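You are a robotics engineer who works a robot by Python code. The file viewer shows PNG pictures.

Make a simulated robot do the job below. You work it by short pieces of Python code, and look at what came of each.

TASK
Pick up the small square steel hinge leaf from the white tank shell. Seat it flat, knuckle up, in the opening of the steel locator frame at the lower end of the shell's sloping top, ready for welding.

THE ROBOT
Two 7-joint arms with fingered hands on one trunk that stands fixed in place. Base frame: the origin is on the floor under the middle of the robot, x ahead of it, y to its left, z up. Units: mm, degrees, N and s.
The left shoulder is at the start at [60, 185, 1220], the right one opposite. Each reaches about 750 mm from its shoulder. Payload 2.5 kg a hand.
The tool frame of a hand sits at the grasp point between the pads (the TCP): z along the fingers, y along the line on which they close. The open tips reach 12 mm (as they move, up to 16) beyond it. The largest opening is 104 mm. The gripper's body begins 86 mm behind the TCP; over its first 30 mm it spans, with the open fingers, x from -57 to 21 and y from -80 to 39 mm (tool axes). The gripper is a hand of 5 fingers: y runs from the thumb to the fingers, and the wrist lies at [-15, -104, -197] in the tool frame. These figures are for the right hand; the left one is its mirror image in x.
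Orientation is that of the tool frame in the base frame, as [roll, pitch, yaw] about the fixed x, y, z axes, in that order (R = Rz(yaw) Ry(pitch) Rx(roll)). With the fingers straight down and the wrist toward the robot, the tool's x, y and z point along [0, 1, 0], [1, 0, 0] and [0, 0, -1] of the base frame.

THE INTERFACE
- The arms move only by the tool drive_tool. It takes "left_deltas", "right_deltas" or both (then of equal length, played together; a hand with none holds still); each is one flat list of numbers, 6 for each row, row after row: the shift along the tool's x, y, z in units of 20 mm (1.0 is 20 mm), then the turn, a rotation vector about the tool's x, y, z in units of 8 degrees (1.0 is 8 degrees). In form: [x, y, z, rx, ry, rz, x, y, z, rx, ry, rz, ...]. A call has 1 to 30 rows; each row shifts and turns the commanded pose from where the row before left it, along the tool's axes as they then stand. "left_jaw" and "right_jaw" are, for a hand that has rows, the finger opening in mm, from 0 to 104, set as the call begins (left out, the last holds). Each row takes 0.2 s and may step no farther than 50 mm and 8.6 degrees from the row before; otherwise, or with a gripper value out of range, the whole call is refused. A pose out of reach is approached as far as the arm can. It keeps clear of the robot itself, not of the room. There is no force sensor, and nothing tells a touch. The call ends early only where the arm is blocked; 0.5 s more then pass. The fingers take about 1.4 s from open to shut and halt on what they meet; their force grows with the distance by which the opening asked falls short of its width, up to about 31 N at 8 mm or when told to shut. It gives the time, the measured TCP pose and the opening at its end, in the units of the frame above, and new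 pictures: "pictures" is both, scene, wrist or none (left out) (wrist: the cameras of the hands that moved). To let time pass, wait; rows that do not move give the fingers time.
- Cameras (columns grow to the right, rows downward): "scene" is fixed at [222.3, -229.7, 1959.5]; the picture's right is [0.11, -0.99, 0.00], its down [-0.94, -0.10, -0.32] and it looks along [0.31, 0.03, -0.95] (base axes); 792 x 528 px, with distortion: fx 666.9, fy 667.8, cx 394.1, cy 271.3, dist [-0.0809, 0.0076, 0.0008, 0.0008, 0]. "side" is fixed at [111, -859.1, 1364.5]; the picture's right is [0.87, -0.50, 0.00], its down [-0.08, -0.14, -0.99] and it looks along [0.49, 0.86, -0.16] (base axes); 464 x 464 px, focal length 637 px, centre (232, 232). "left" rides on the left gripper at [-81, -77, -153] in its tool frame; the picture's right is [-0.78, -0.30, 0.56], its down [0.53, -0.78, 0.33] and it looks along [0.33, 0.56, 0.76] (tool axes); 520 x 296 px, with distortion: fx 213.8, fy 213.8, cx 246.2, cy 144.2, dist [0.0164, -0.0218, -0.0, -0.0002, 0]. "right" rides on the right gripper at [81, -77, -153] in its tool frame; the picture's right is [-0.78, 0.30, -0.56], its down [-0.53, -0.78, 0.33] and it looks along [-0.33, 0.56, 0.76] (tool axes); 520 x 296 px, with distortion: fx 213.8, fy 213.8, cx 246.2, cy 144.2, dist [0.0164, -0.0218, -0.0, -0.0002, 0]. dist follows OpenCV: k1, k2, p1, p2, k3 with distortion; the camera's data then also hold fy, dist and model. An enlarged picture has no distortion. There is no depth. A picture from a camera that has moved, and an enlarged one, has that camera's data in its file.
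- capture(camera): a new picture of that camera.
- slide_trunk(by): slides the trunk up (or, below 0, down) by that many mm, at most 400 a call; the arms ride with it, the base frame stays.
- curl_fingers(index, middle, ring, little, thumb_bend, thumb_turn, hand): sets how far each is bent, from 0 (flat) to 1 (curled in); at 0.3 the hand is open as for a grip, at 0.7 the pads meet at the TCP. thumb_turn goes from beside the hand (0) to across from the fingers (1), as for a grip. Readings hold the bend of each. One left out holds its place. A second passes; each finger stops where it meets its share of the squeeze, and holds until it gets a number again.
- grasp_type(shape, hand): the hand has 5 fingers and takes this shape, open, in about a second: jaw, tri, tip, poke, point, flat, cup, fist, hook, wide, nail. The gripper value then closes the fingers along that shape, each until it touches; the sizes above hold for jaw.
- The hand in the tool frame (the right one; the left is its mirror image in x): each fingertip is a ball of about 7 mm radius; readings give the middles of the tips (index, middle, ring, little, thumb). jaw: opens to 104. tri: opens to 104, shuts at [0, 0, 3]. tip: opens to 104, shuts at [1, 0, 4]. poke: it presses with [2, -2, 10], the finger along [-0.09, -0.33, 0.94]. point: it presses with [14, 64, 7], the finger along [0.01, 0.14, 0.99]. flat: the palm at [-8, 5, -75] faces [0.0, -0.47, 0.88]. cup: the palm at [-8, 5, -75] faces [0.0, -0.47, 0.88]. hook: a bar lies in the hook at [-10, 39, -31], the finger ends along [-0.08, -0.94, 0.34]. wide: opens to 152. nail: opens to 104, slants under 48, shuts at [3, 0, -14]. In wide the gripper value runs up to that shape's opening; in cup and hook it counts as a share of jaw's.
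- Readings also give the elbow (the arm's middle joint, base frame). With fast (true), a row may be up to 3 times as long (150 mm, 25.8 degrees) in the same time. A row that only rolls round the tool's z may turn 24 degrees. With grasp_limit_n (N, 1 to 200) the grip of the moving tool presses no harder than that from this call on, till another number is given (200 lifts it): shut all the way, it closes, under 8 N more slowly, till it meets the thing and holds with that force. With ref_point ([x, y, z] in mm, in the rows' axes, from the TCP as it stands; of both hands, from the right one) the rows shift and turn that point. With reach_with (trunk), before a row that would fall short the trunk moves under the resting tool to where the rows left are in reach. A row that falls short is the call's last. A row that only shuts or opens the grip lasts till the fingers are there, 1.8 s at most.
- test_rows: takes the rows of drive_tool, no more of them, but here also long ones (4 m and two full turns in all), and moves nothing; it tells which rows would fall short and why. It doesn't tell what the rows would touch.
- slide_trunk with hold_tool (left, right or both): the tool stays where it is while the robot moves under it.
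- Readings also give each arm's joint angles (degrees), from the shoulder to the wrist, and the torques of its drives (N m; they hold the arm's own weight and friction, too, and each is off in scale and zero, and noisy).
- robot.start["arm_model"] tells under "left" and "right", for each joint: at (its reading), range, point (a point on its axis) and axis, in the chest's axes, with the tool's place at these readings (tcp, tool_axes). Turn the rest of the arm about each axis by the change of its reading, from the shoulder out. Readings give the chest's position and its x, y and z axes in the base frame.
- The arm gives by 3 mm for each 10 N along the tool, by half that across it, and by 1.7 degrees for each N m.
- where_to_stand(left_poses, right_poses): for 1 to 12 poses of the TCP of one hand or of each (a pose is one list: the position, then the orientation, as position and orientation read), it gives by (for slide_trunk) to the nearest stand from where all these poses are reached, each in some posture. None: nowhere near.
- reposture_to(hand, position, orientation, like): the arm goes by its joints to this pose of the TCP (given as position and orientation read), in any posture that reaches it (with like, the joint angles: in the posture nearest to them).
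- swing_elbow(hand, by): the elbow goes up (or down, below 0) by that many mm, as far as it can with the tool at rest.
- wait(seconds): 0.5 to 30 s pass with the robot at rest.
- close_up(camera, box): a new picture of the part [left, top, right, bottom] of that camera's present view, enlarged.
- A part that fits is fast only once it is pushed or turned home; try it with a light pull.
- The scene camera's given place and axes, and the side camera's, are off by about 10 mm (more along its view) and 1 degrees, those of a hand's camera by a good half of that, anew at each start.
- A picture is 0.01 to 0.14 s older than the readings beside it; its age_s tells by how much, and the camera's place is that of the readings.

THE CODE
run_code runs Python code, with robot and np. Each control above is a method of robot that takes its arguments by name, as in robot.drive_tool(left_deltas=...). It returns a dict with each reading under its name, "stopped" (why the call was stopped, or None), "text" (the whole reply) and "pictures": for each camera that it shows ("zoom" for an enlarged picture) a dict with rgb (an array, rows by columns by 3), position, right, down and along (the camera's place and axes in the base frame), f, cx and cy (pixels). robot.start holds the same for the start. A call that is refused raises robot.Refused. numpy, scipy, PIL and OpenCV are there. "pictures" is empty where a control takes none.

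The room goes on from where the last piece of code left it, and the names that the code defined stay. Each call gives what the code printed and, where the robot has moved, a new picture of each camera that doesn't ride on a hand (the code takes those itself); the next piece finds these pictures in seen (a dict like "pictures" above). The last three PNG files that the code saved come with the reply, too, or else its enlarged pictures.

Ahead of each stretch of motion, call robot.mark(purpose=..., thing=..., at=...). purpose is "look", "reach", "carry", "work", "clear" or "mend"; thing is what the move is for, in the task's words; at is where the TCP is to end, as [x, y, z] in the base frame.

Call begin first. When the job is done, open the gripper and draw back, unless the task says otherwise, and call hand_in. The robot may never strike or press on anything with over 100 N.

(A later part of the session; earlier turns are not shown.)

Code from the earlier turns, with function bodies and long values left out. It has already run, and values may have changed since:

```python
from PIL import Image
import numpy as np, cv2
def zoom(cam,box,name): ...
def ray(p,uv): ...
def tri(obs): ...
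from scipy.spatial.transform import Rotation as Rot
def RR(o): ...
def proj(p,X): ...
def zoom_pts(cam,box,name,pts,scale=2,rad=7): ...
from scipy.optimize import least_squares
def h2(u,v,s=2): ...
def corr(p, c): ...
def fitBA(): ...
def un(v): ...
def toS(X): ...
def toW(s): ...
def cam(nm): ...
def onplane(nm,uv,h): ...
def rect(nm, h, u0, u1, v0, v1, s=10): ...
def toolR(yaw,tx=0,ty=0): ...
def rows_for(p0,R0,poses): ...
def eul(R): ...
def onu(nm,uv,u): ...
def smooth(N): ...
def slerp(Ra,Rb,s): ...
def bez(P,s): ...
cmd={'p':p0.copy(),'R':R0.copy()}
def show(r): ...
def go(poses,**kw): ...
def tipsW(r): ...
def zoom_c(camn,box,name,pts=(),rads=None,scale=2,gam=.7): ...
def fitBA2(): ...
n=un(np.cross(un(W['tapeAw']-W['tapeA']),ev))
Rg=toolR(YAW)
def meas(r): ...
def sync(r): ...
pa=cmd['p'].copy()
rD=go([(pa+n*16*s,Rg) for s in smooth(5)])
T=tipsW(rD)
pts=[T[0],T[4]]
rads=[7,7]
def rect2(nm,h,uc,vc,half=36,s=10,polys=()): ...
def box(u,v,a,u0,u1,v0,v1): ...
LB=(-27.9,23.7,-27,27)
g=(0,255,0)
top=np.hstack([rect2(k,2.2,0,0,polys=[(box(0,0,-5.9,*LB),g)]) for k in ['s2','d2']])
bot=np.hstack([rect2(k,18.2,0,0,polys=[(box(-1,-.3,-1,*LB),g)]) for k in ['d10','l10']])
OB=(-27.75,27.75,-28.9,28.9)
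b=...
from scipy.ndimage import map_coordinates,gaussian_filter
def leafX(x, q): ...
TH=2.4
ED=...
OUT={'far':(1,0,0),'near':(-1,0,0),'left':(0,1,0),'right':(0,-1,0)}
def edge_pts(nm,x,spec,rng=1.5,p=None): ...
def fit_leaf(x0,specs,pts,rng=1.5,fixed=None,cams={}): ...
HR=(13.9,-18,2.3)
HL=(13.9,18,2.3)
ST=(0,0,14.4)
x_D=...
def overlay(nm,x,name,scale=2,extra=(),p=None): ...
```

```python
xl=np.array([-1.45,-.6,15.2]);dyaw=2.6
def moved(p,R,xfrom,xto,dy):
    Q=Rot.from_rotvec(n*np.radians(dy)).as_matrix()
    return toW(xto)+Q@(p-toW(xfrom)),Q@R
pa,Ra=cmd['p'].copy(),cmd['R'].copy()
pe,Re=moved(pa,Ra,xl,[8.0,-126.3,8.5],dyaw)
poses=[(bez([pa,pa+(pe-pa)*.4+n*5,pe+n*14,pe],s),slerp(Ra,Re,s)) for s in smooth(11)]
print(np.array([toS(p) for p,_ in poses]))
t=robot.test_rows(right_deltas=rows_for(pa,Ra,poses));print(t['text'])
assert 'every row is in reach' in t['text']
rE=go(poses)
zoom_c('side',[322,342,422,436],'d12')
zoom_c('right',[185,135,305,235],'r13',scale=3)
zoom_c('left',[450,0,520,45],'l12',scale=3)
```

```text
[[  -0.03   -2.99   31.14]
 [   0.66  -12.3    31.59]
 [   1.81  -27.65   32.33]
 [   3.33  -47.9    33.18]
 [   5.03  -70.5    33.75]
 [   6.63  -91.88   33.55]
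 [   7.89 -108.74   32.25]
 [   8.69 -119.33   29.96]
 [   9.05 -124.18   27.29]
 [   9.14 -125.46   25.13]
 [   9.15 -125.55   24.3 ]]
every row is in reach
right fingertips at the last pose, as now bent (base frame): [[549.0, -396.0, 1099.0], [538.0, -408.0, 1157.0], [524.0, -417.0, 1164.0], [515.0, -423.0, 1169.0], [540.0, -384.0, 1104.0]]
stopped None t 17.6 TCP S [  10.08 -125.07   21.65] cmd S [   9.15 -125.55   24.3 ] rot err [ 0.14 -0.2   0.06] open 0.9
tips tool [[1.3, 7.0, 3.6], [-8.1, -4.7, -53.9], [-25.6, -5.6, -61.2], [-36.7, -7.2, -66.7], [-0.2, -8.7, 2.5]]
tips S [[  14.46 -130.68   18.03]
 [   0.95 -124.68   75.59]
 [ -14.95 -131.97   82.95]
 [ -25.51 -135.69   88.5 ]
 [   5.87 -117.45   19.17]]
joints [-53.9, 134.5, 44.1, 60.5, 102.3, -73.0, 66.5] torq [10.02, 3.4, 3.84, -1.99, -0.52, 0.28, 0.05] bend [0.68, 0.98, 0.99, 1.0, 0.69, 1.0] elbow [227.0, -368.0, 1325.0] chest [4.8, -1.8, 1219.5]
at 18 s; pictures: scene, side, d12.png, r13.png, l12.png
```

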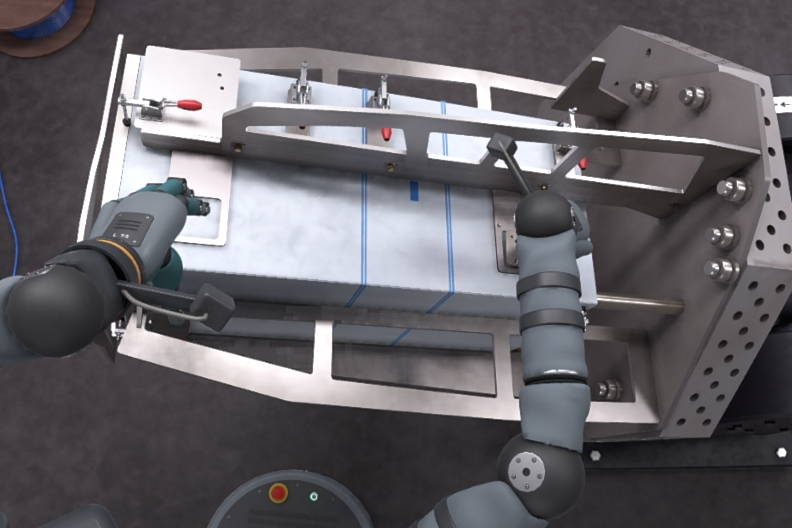

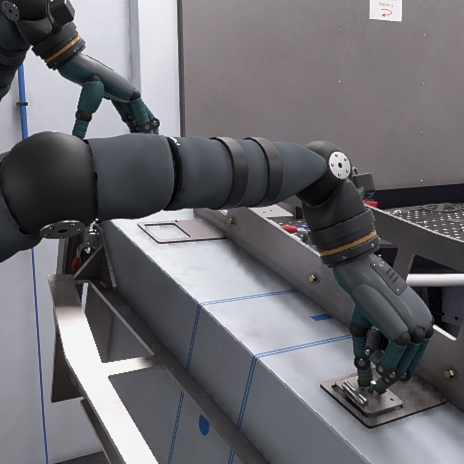

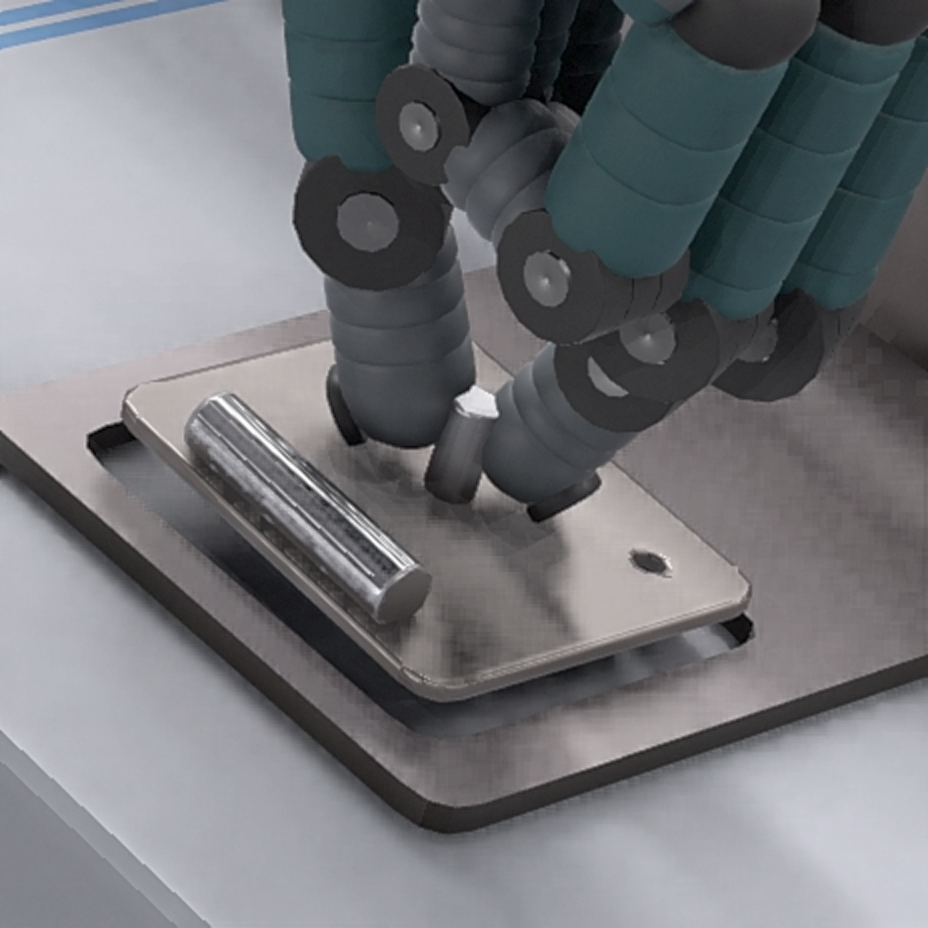

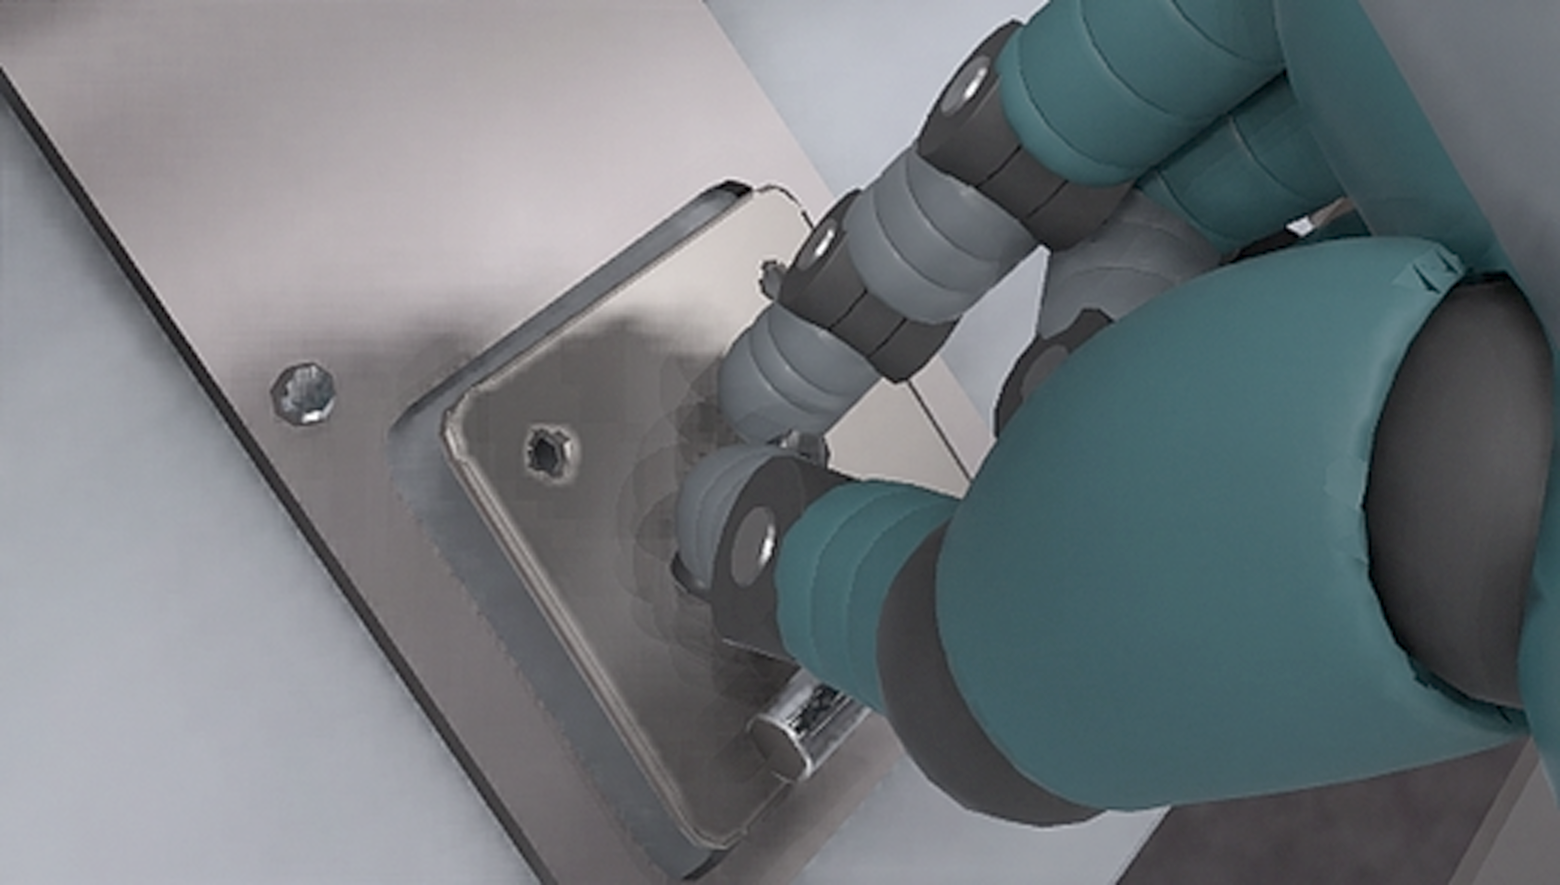

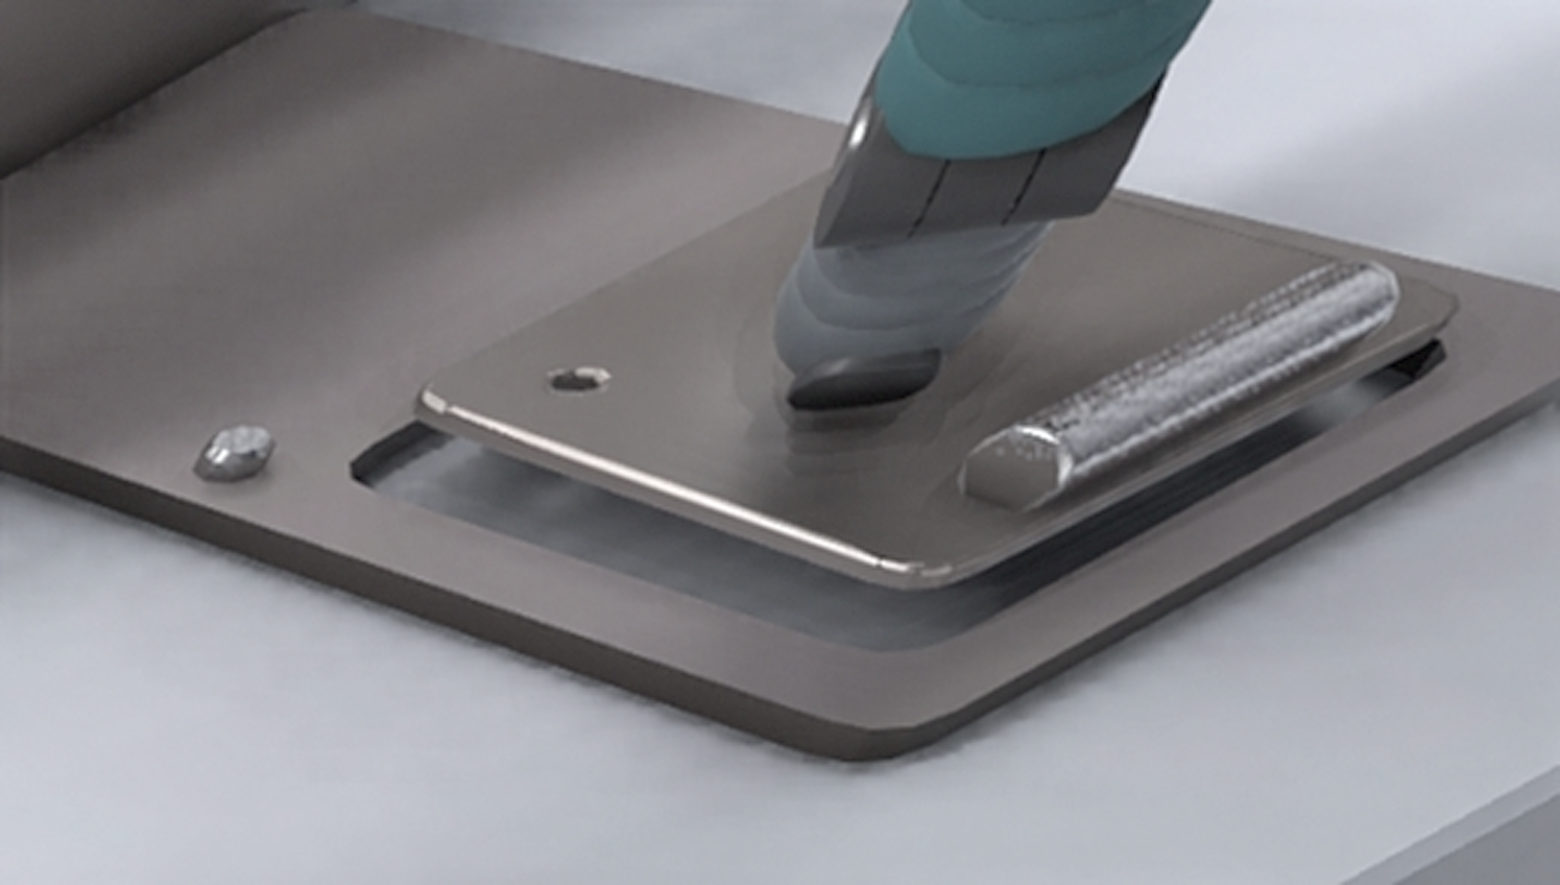

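```python
zoom_c('scene',[475,215,550,280],'s8',scale=1)
hE=10.6
def four(h,u,v,yaw,names,name):
    ims=[rect2(k,h,6,-126,polys=[(box(u,v,yaw,*LB),g)]) for k in names]
    Image.fromarray(np.vstack([np.hstack(ims[:2]),np.hstack(ims[2:])])).save(name)
four(hE,8,-126.3,0,['s8','d12','r13','l12'],'a.png')
ims=[rect2(k,4.6,6,-126,polys=[(box(5.9,-126.3,0,*OB),g)]) for k in ['s8','d12','r13','l12']]
Image.fromarray(np.vstack([np.hstack(ims[:2]),np.hstack(ims[2:])])).save('b.png')
```

```text
at 18 s; pictures: s8.png, a.png, b.png
```

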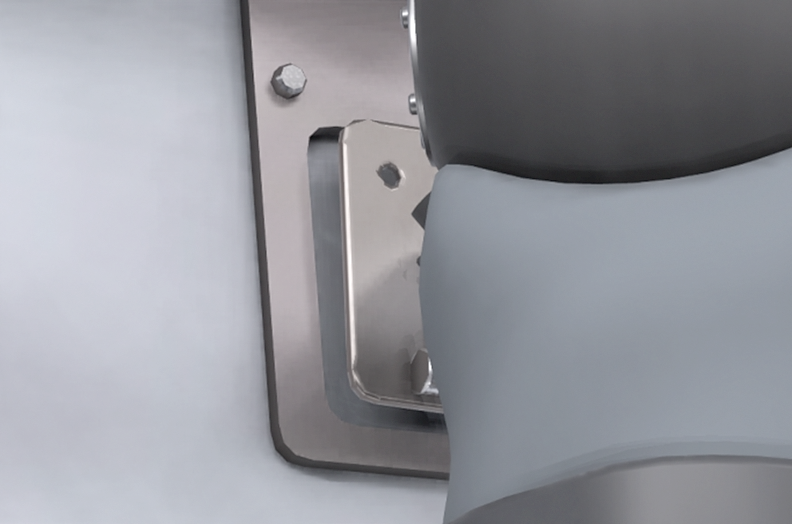

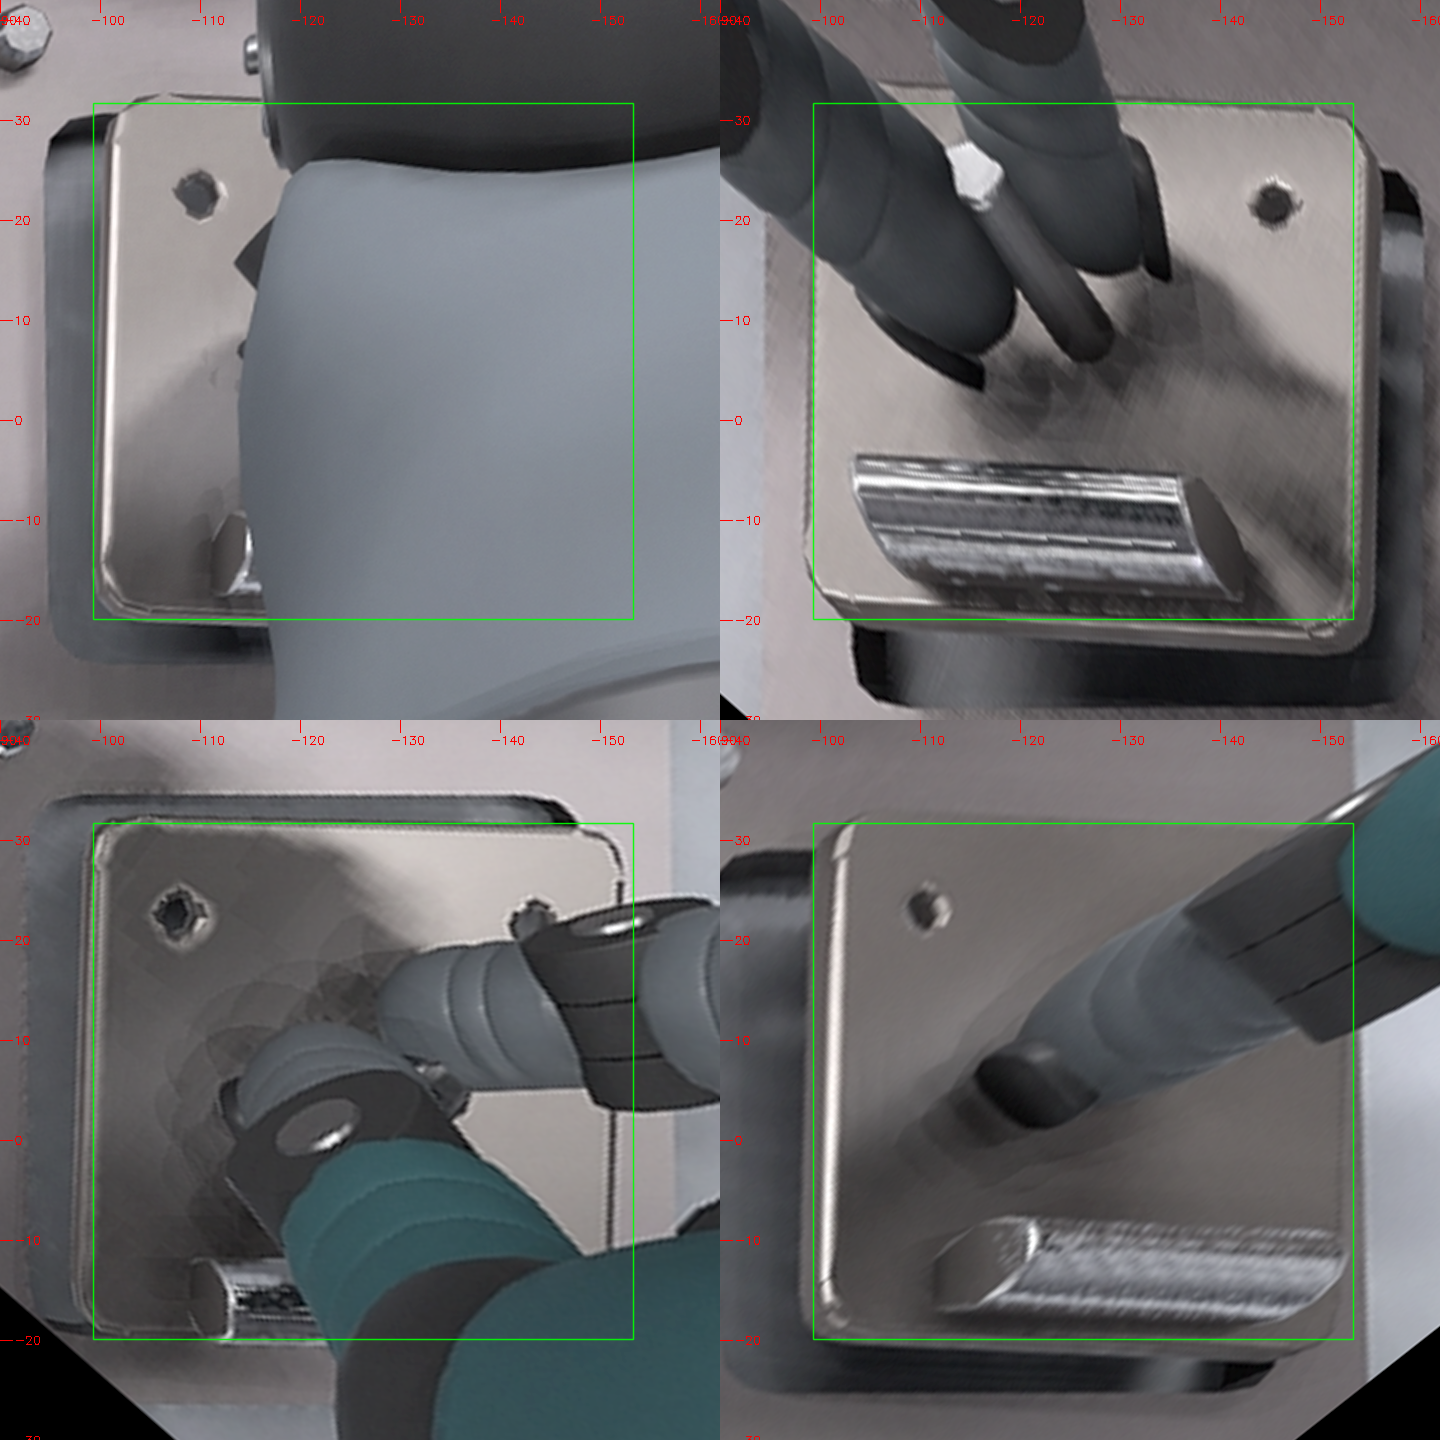

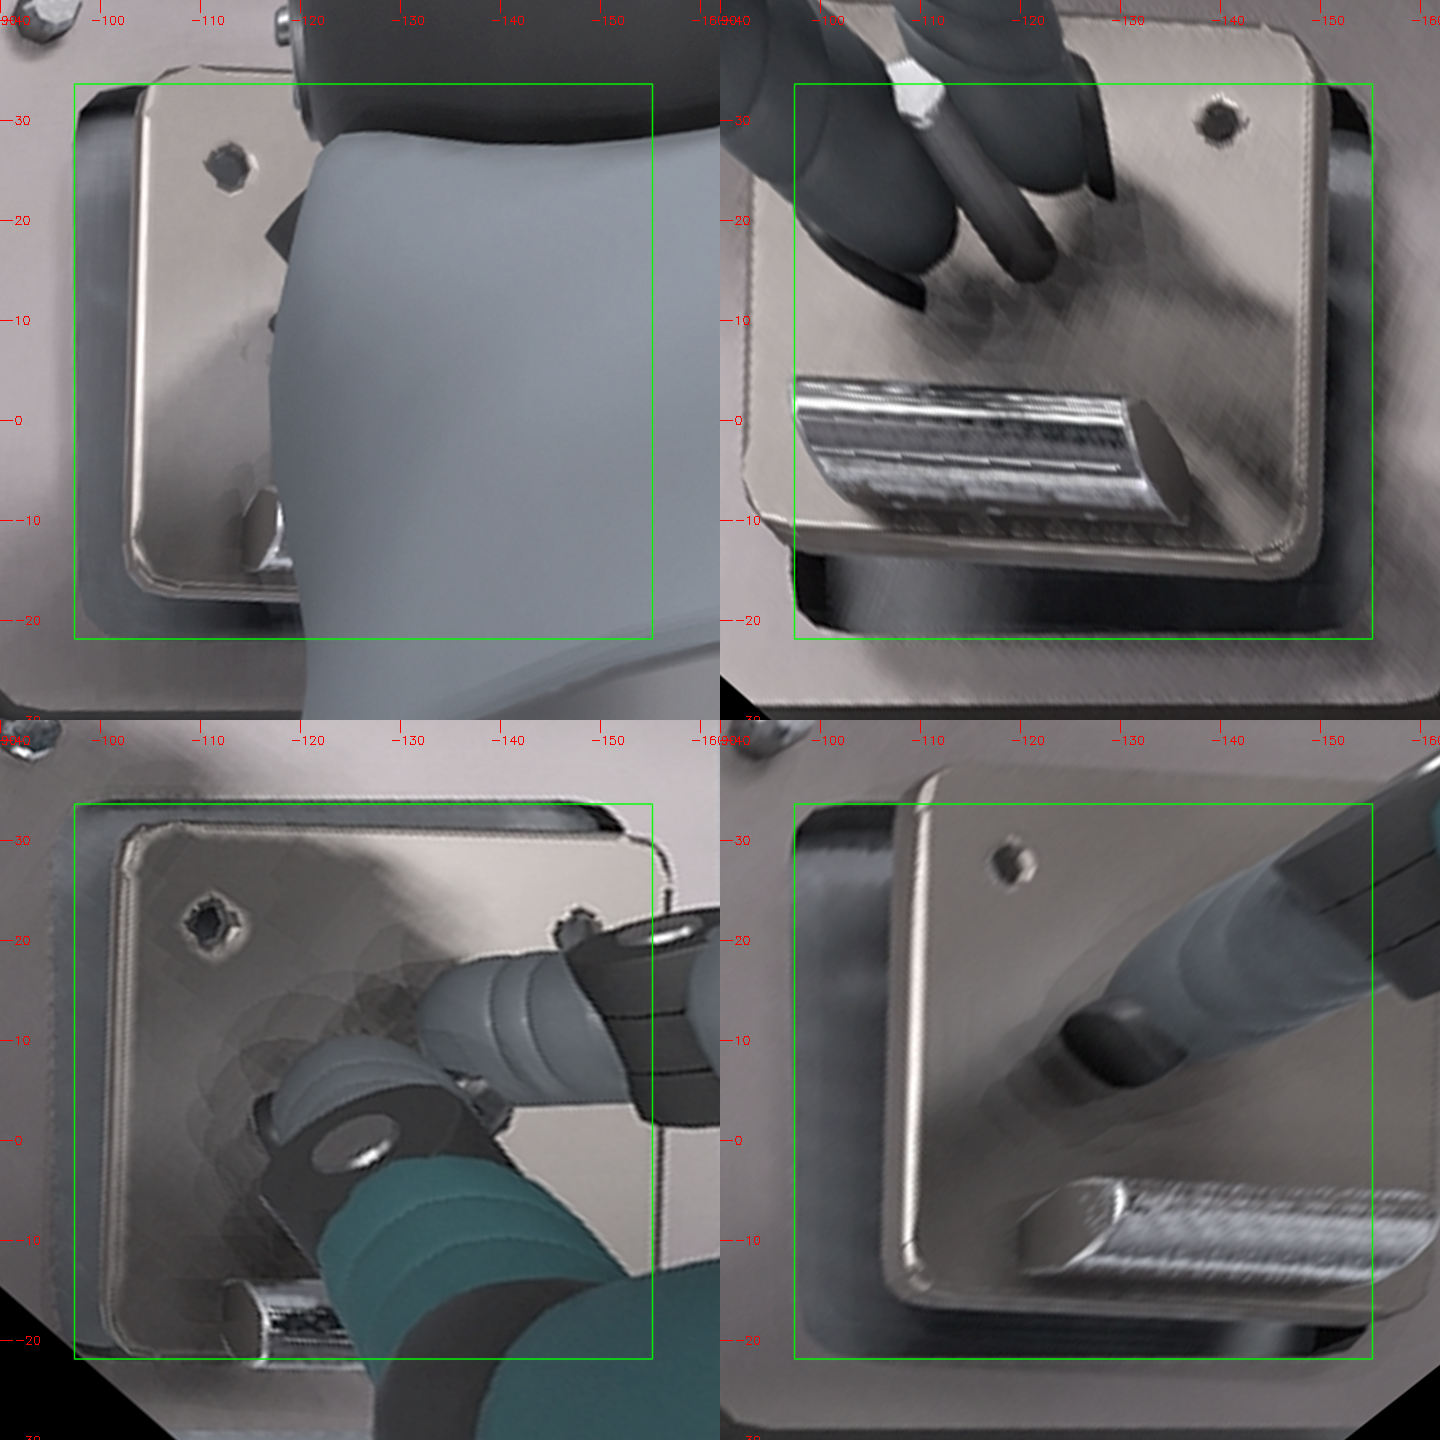

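```python
def fit_manual(x0,pts,lines,cams={}):
    def res(x):
        r=[]
        for nm,uv,q in pts:
            p=cams.get(nm) or cam(nm);X=leafX(x,q);r+=list((proj(p,X)-uv)*((X-p['position'])@p['along'])/p['f'])
        for nm,uv,e,h in lines:
            p=cams.get(nm) or cam(nm);A=leafX(x,ED[e](-1,h));B=leafX(x,ED[e](1,h));a=proj(p,A);b=proj(p,B);d=un(b-a)
            r.append(((np.array(uv)-a)@np.array([d[1],-d[0]]))*((A-p['position'])@p['along'])/p['f'])
        return np.array(r)
    o=least_squares(res,x0,loss='soft_l1',f_scale=.3);print(o.x,res(o.x));return o.x
ptsE=[('s8',(389,175),HL),('l12',h2(577,380,3),HL),('d12',h2(650,562),HR),('d12',h2(477,403),ST)]
linE=[('d12',h2(150,381),'left',TH),('d12',h2(325,341),'left',TH),('d12',h2(620,468),'far',TH),('d12',h2(735,566),'far',TH),('d12',h2(470,697),'right',0),('d12',h2(735,616),'right',0),('d12',h2(150,447),'near',0),('d12',h2(405,685),'near',0),
('l12',h2(450,437,3),'left',0),('l12',h2(870,583,3),'left',0),('l12',h2(970,577,3),'near',0),('l12',h2(1420,343,3),'near',0),
('s8',(339,150),'left',0),('s8',(346,370),'left',0),('s8',(375,405),'near',0),('s8',(440,413),'near',0),('s8',(375,121),'far',TH),('s8',(415,127),'far',TH)]
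x_E=fit_manual([8,-126.3,8.5,0,0,0],ptsE,linE)
OP=[toW((a,b,4.6)) for a,b in box(5.9,-126.3,0,*OB)]
overlay('d12',x_E,'o1',2,[OP]);overlay('l12',x_E,'o2',3,[OP]);overlay('s8',x_E,'o3',2,[OP])
```

```text
[   7.81 -127.13    8.83    0.89    0.16   -1.42] [ 0.2   0.05  0.32  0.17 -0.07  0.01  0.13 -0.38  0.09 -0.18 -0.01  0.1
  0.01  0.31 -0.4  -0.04  0.02 -0.    0.05  0.01 -0.55 -0.12  0.27  0.18
 -0.02  0.  ]
at 18 s; pictures: o1.png, o2.png, o3.png
```

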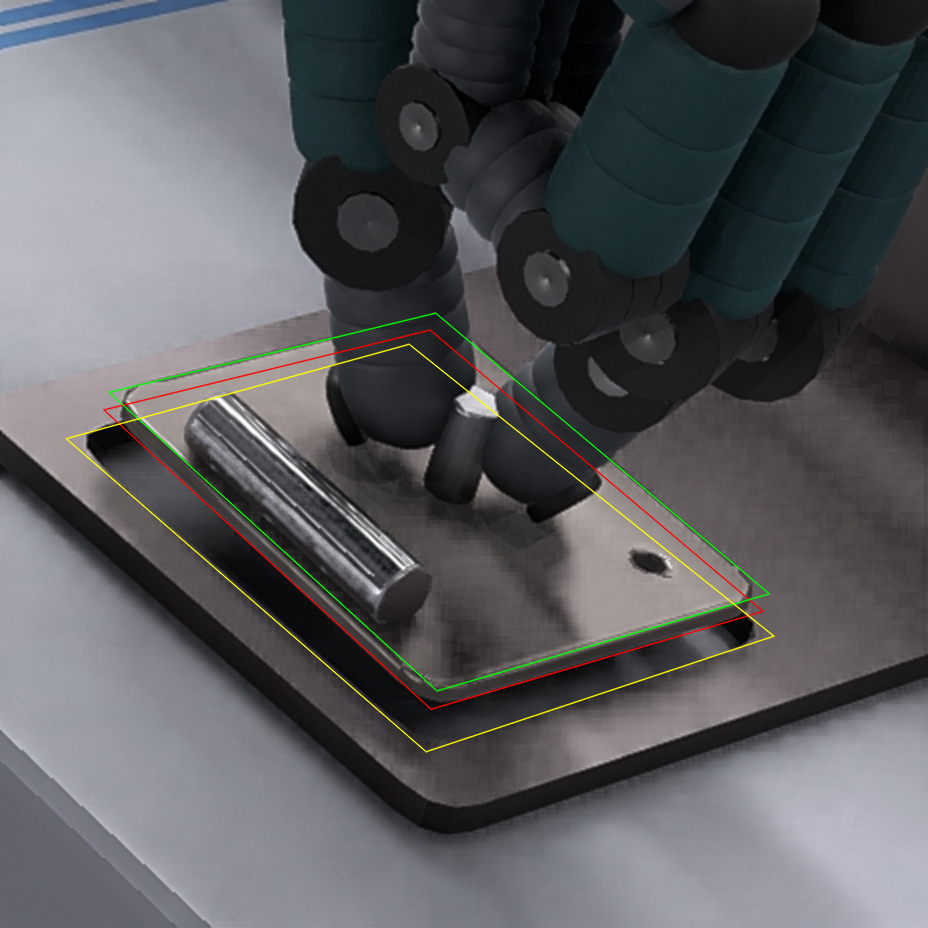

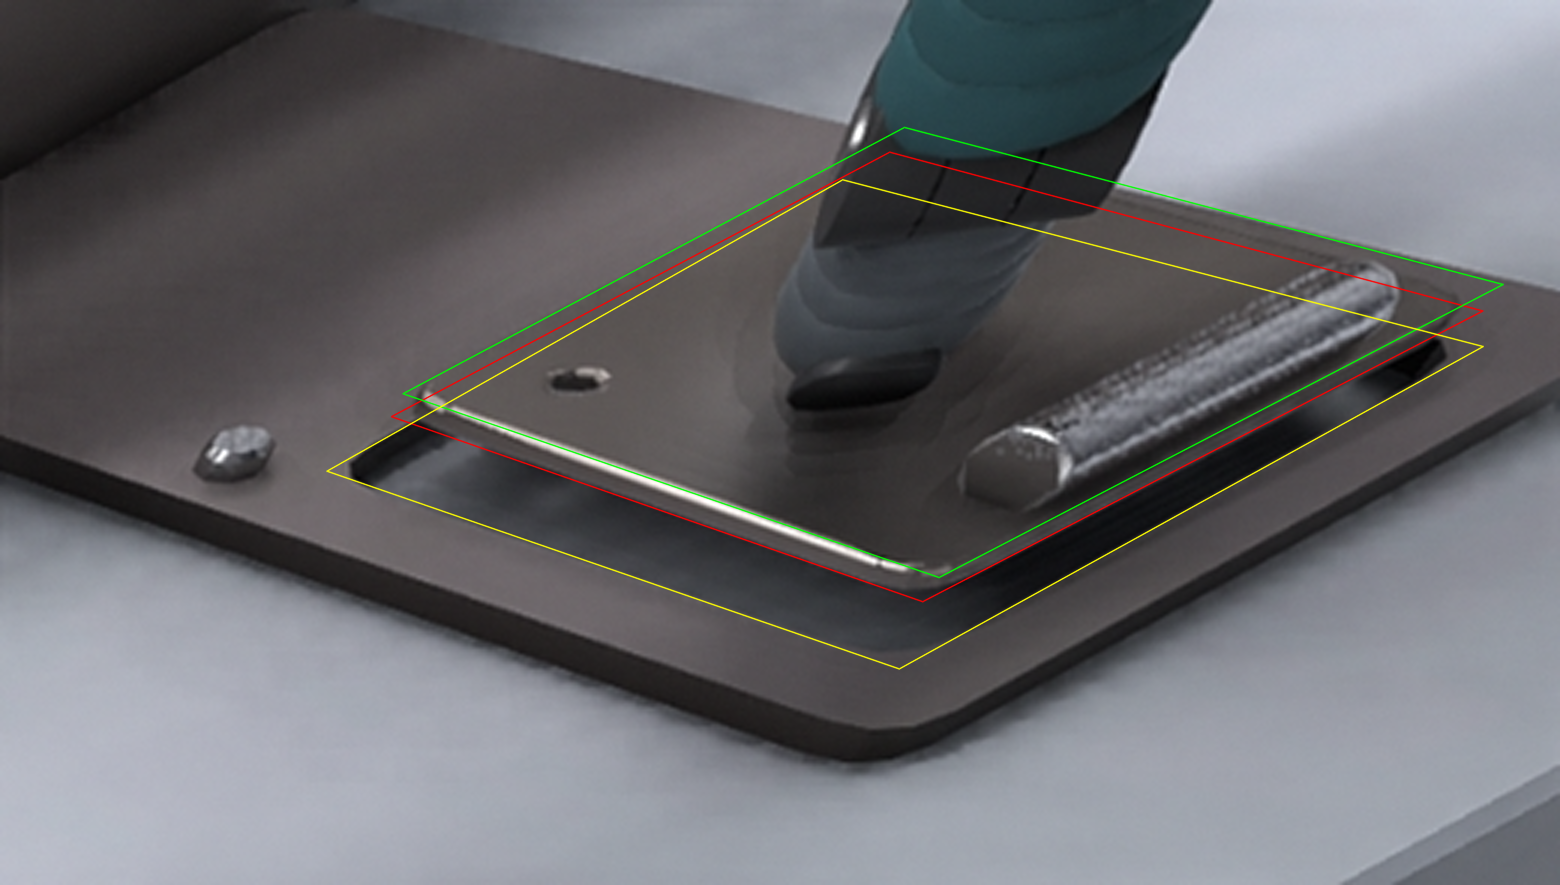

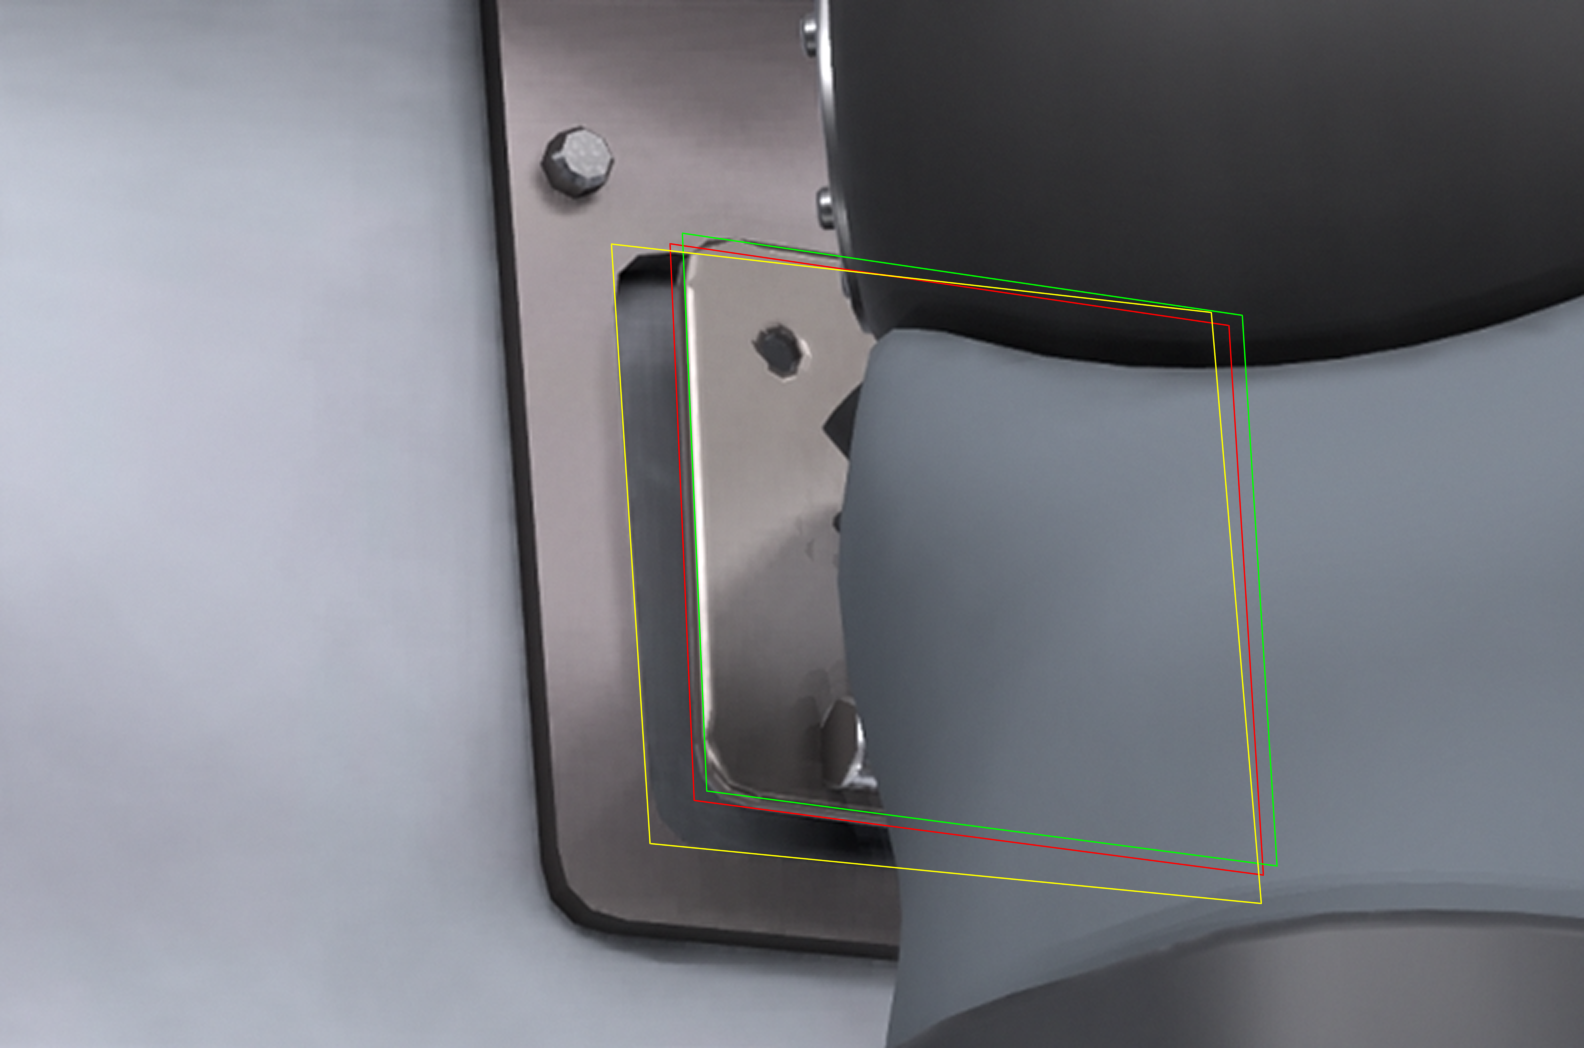

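```python
pa,Ra=cmd['p'].copy(),cmd['R'].copy()
pm_,Re=moved(pa,Ra,x_E[:3],[8.1,-126.35,6.5],1.7)
pe=pm_-n*7.0
poses=[(bez([pa,pm_,pm_,pe],s),slerp(Ra,Re,min(1,s*2.2))) for s in smooth(7)]
robot.mark(purpose='carry',thing='hinge leaf',at=[float(x) for x in pe])
rF=go(poses)
zoom_c('side',[322,342,422,436],'d13')
zoom_c('right',[185,135,305,235],'r14',scale=3)
zoom_c('left',[450,0,520,45],'l13',scale=3)
```

```text
stopped None t 19.3 TCP S [   9.26 -125.09   13.82] cmd S [   9.39 -124.73   14.97] rot err [ 0.16 -0.05  0.38] open 1.0
tips tool [[1.3, 7.0, 3.6], [-8.1, -4.7, -53.9], [-25.6, -5.6, -61.2], [-36.7, -7.2, -66.7], [-0.2, -8.7, 2.5]]
tips S [[  13.78 -130.58   10.2 ]
 [   0.02 -125.     67.75]
 [ -15.72 -132.69   75.06]
 [ -26.2  -136.67   80.58]
 [   4.87 -117.57   11.35]]
joints [-53.9, 133.4, 43.9, 63.2, 101.5, -71.2, 67.0] torq [9.02, 3.01, 3.53, -1.5, -0.32, 0.22, 0.0] bend [0.68, 0.98, 0.99, 1.0, 0.69, 1.0] elbow [227.1, -369.7, 1322.7] chest [4.6, -1.9, 1219.6]
at 21 s; pictures: scene, side, d13.png, r14.png, l13.png
```

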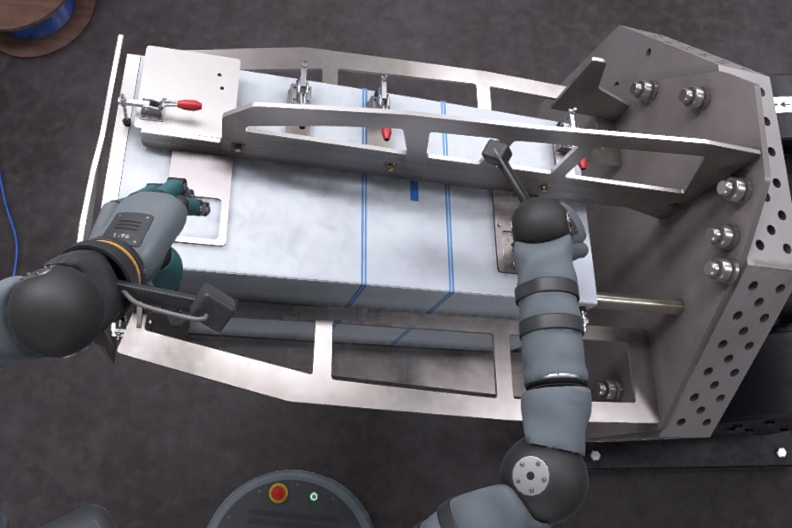

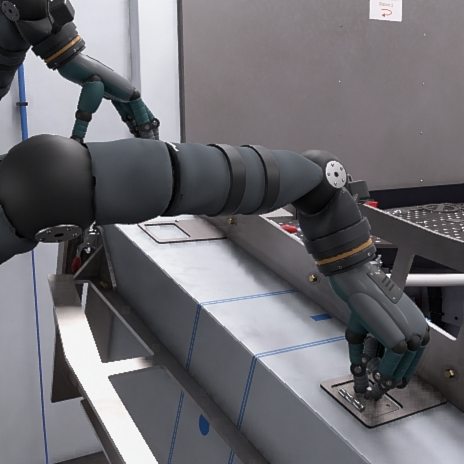

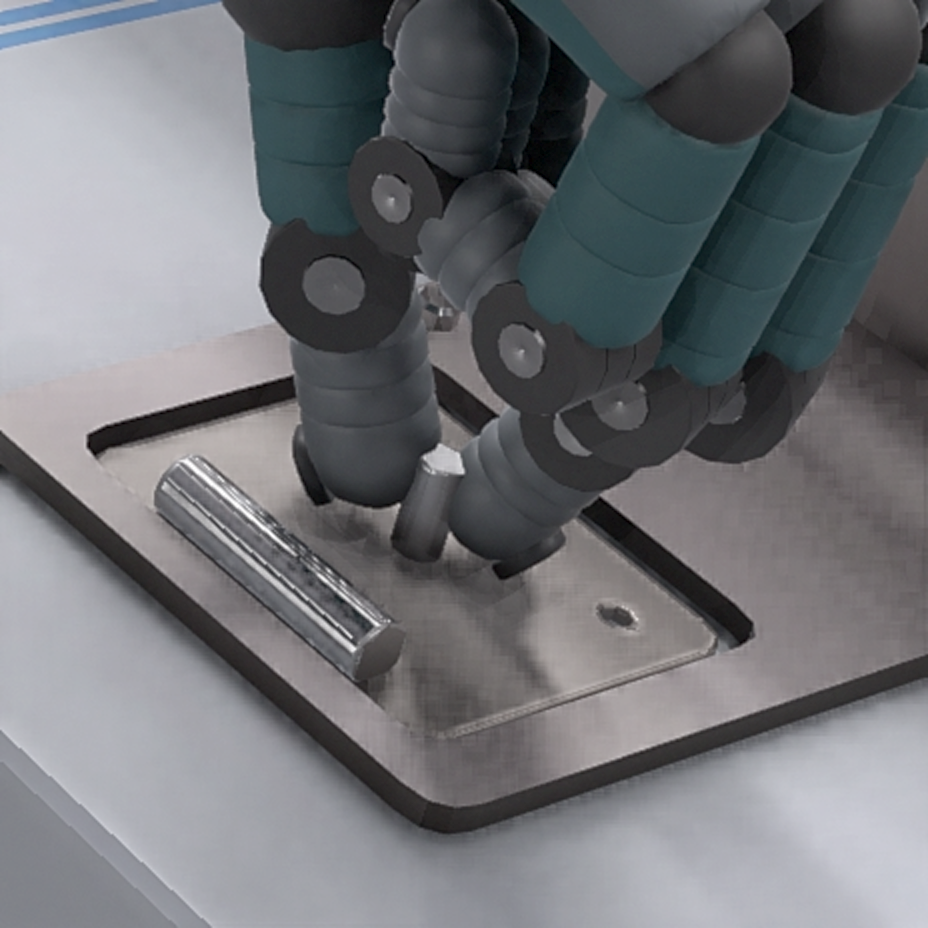

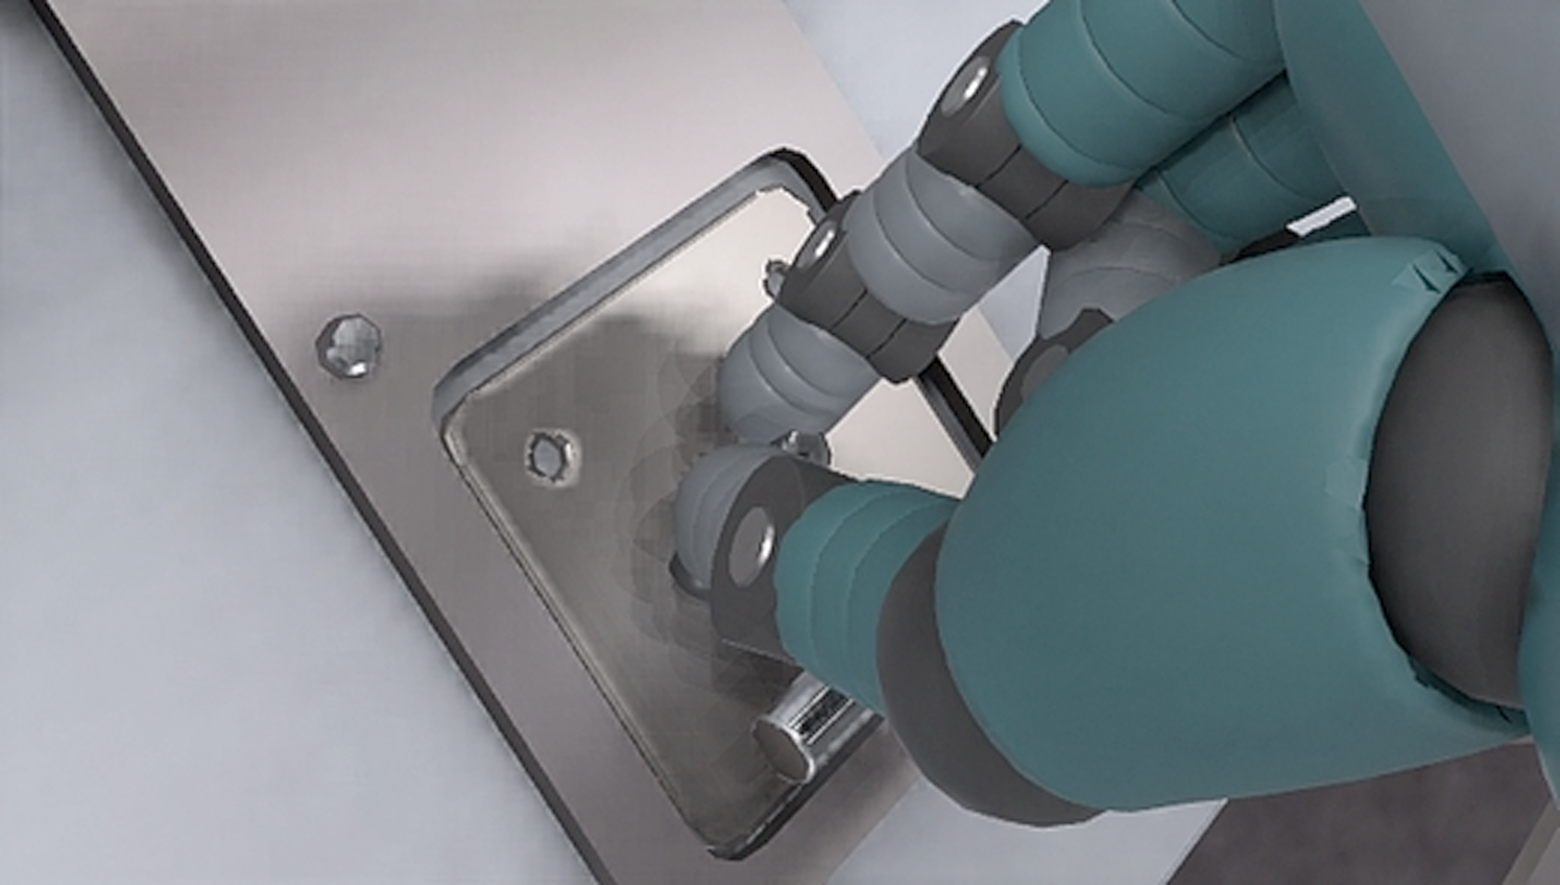

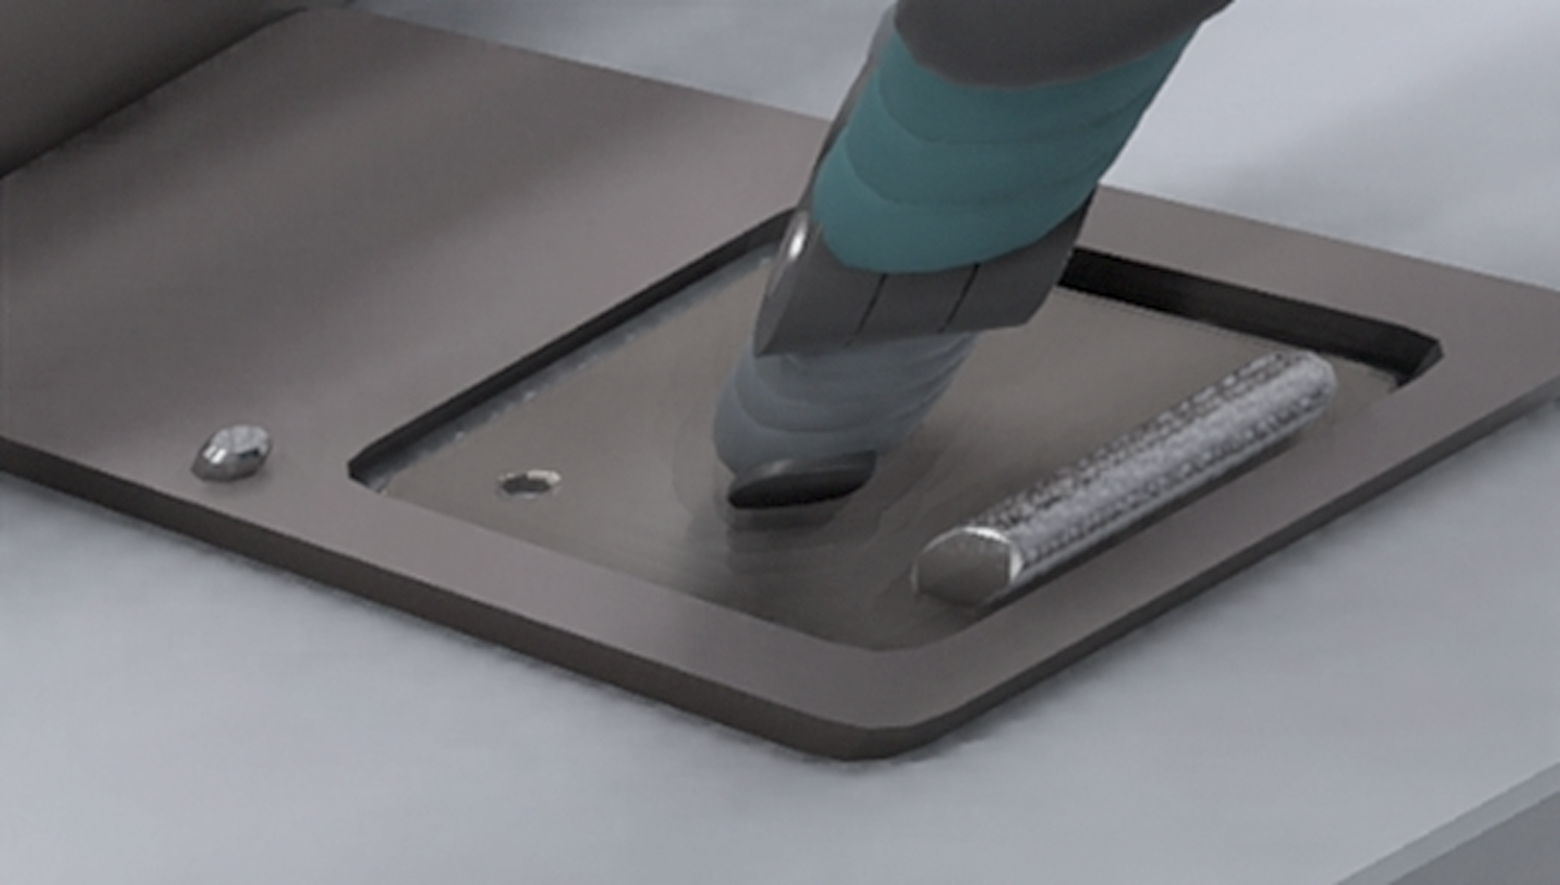

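```python
zoom_c('scene',[475,215,550,280],'s9',scale=2)
four(2.4,8,-126.3,0,['s9','d13','r14','l13'],'a.png')
print(toS(tri([('d13',h2(616,615))] + [('l13',h2(528,483,3))])[0]) if False else '')
print('holeL',onplane('l13',h2(528,483,3),2.3),'holeR',onplane('d13',h2(616,615),2.3),'stud',onplane('d13',h2(441,460),14.4))
```

```text
holeL [  20.7  -107.46    2.3 ] holeR [  21.22 -143.58    2.3 ] stud [   6.7  -125.85   14.4 ]
at 24 s; pictures: s9.png, a.png
```

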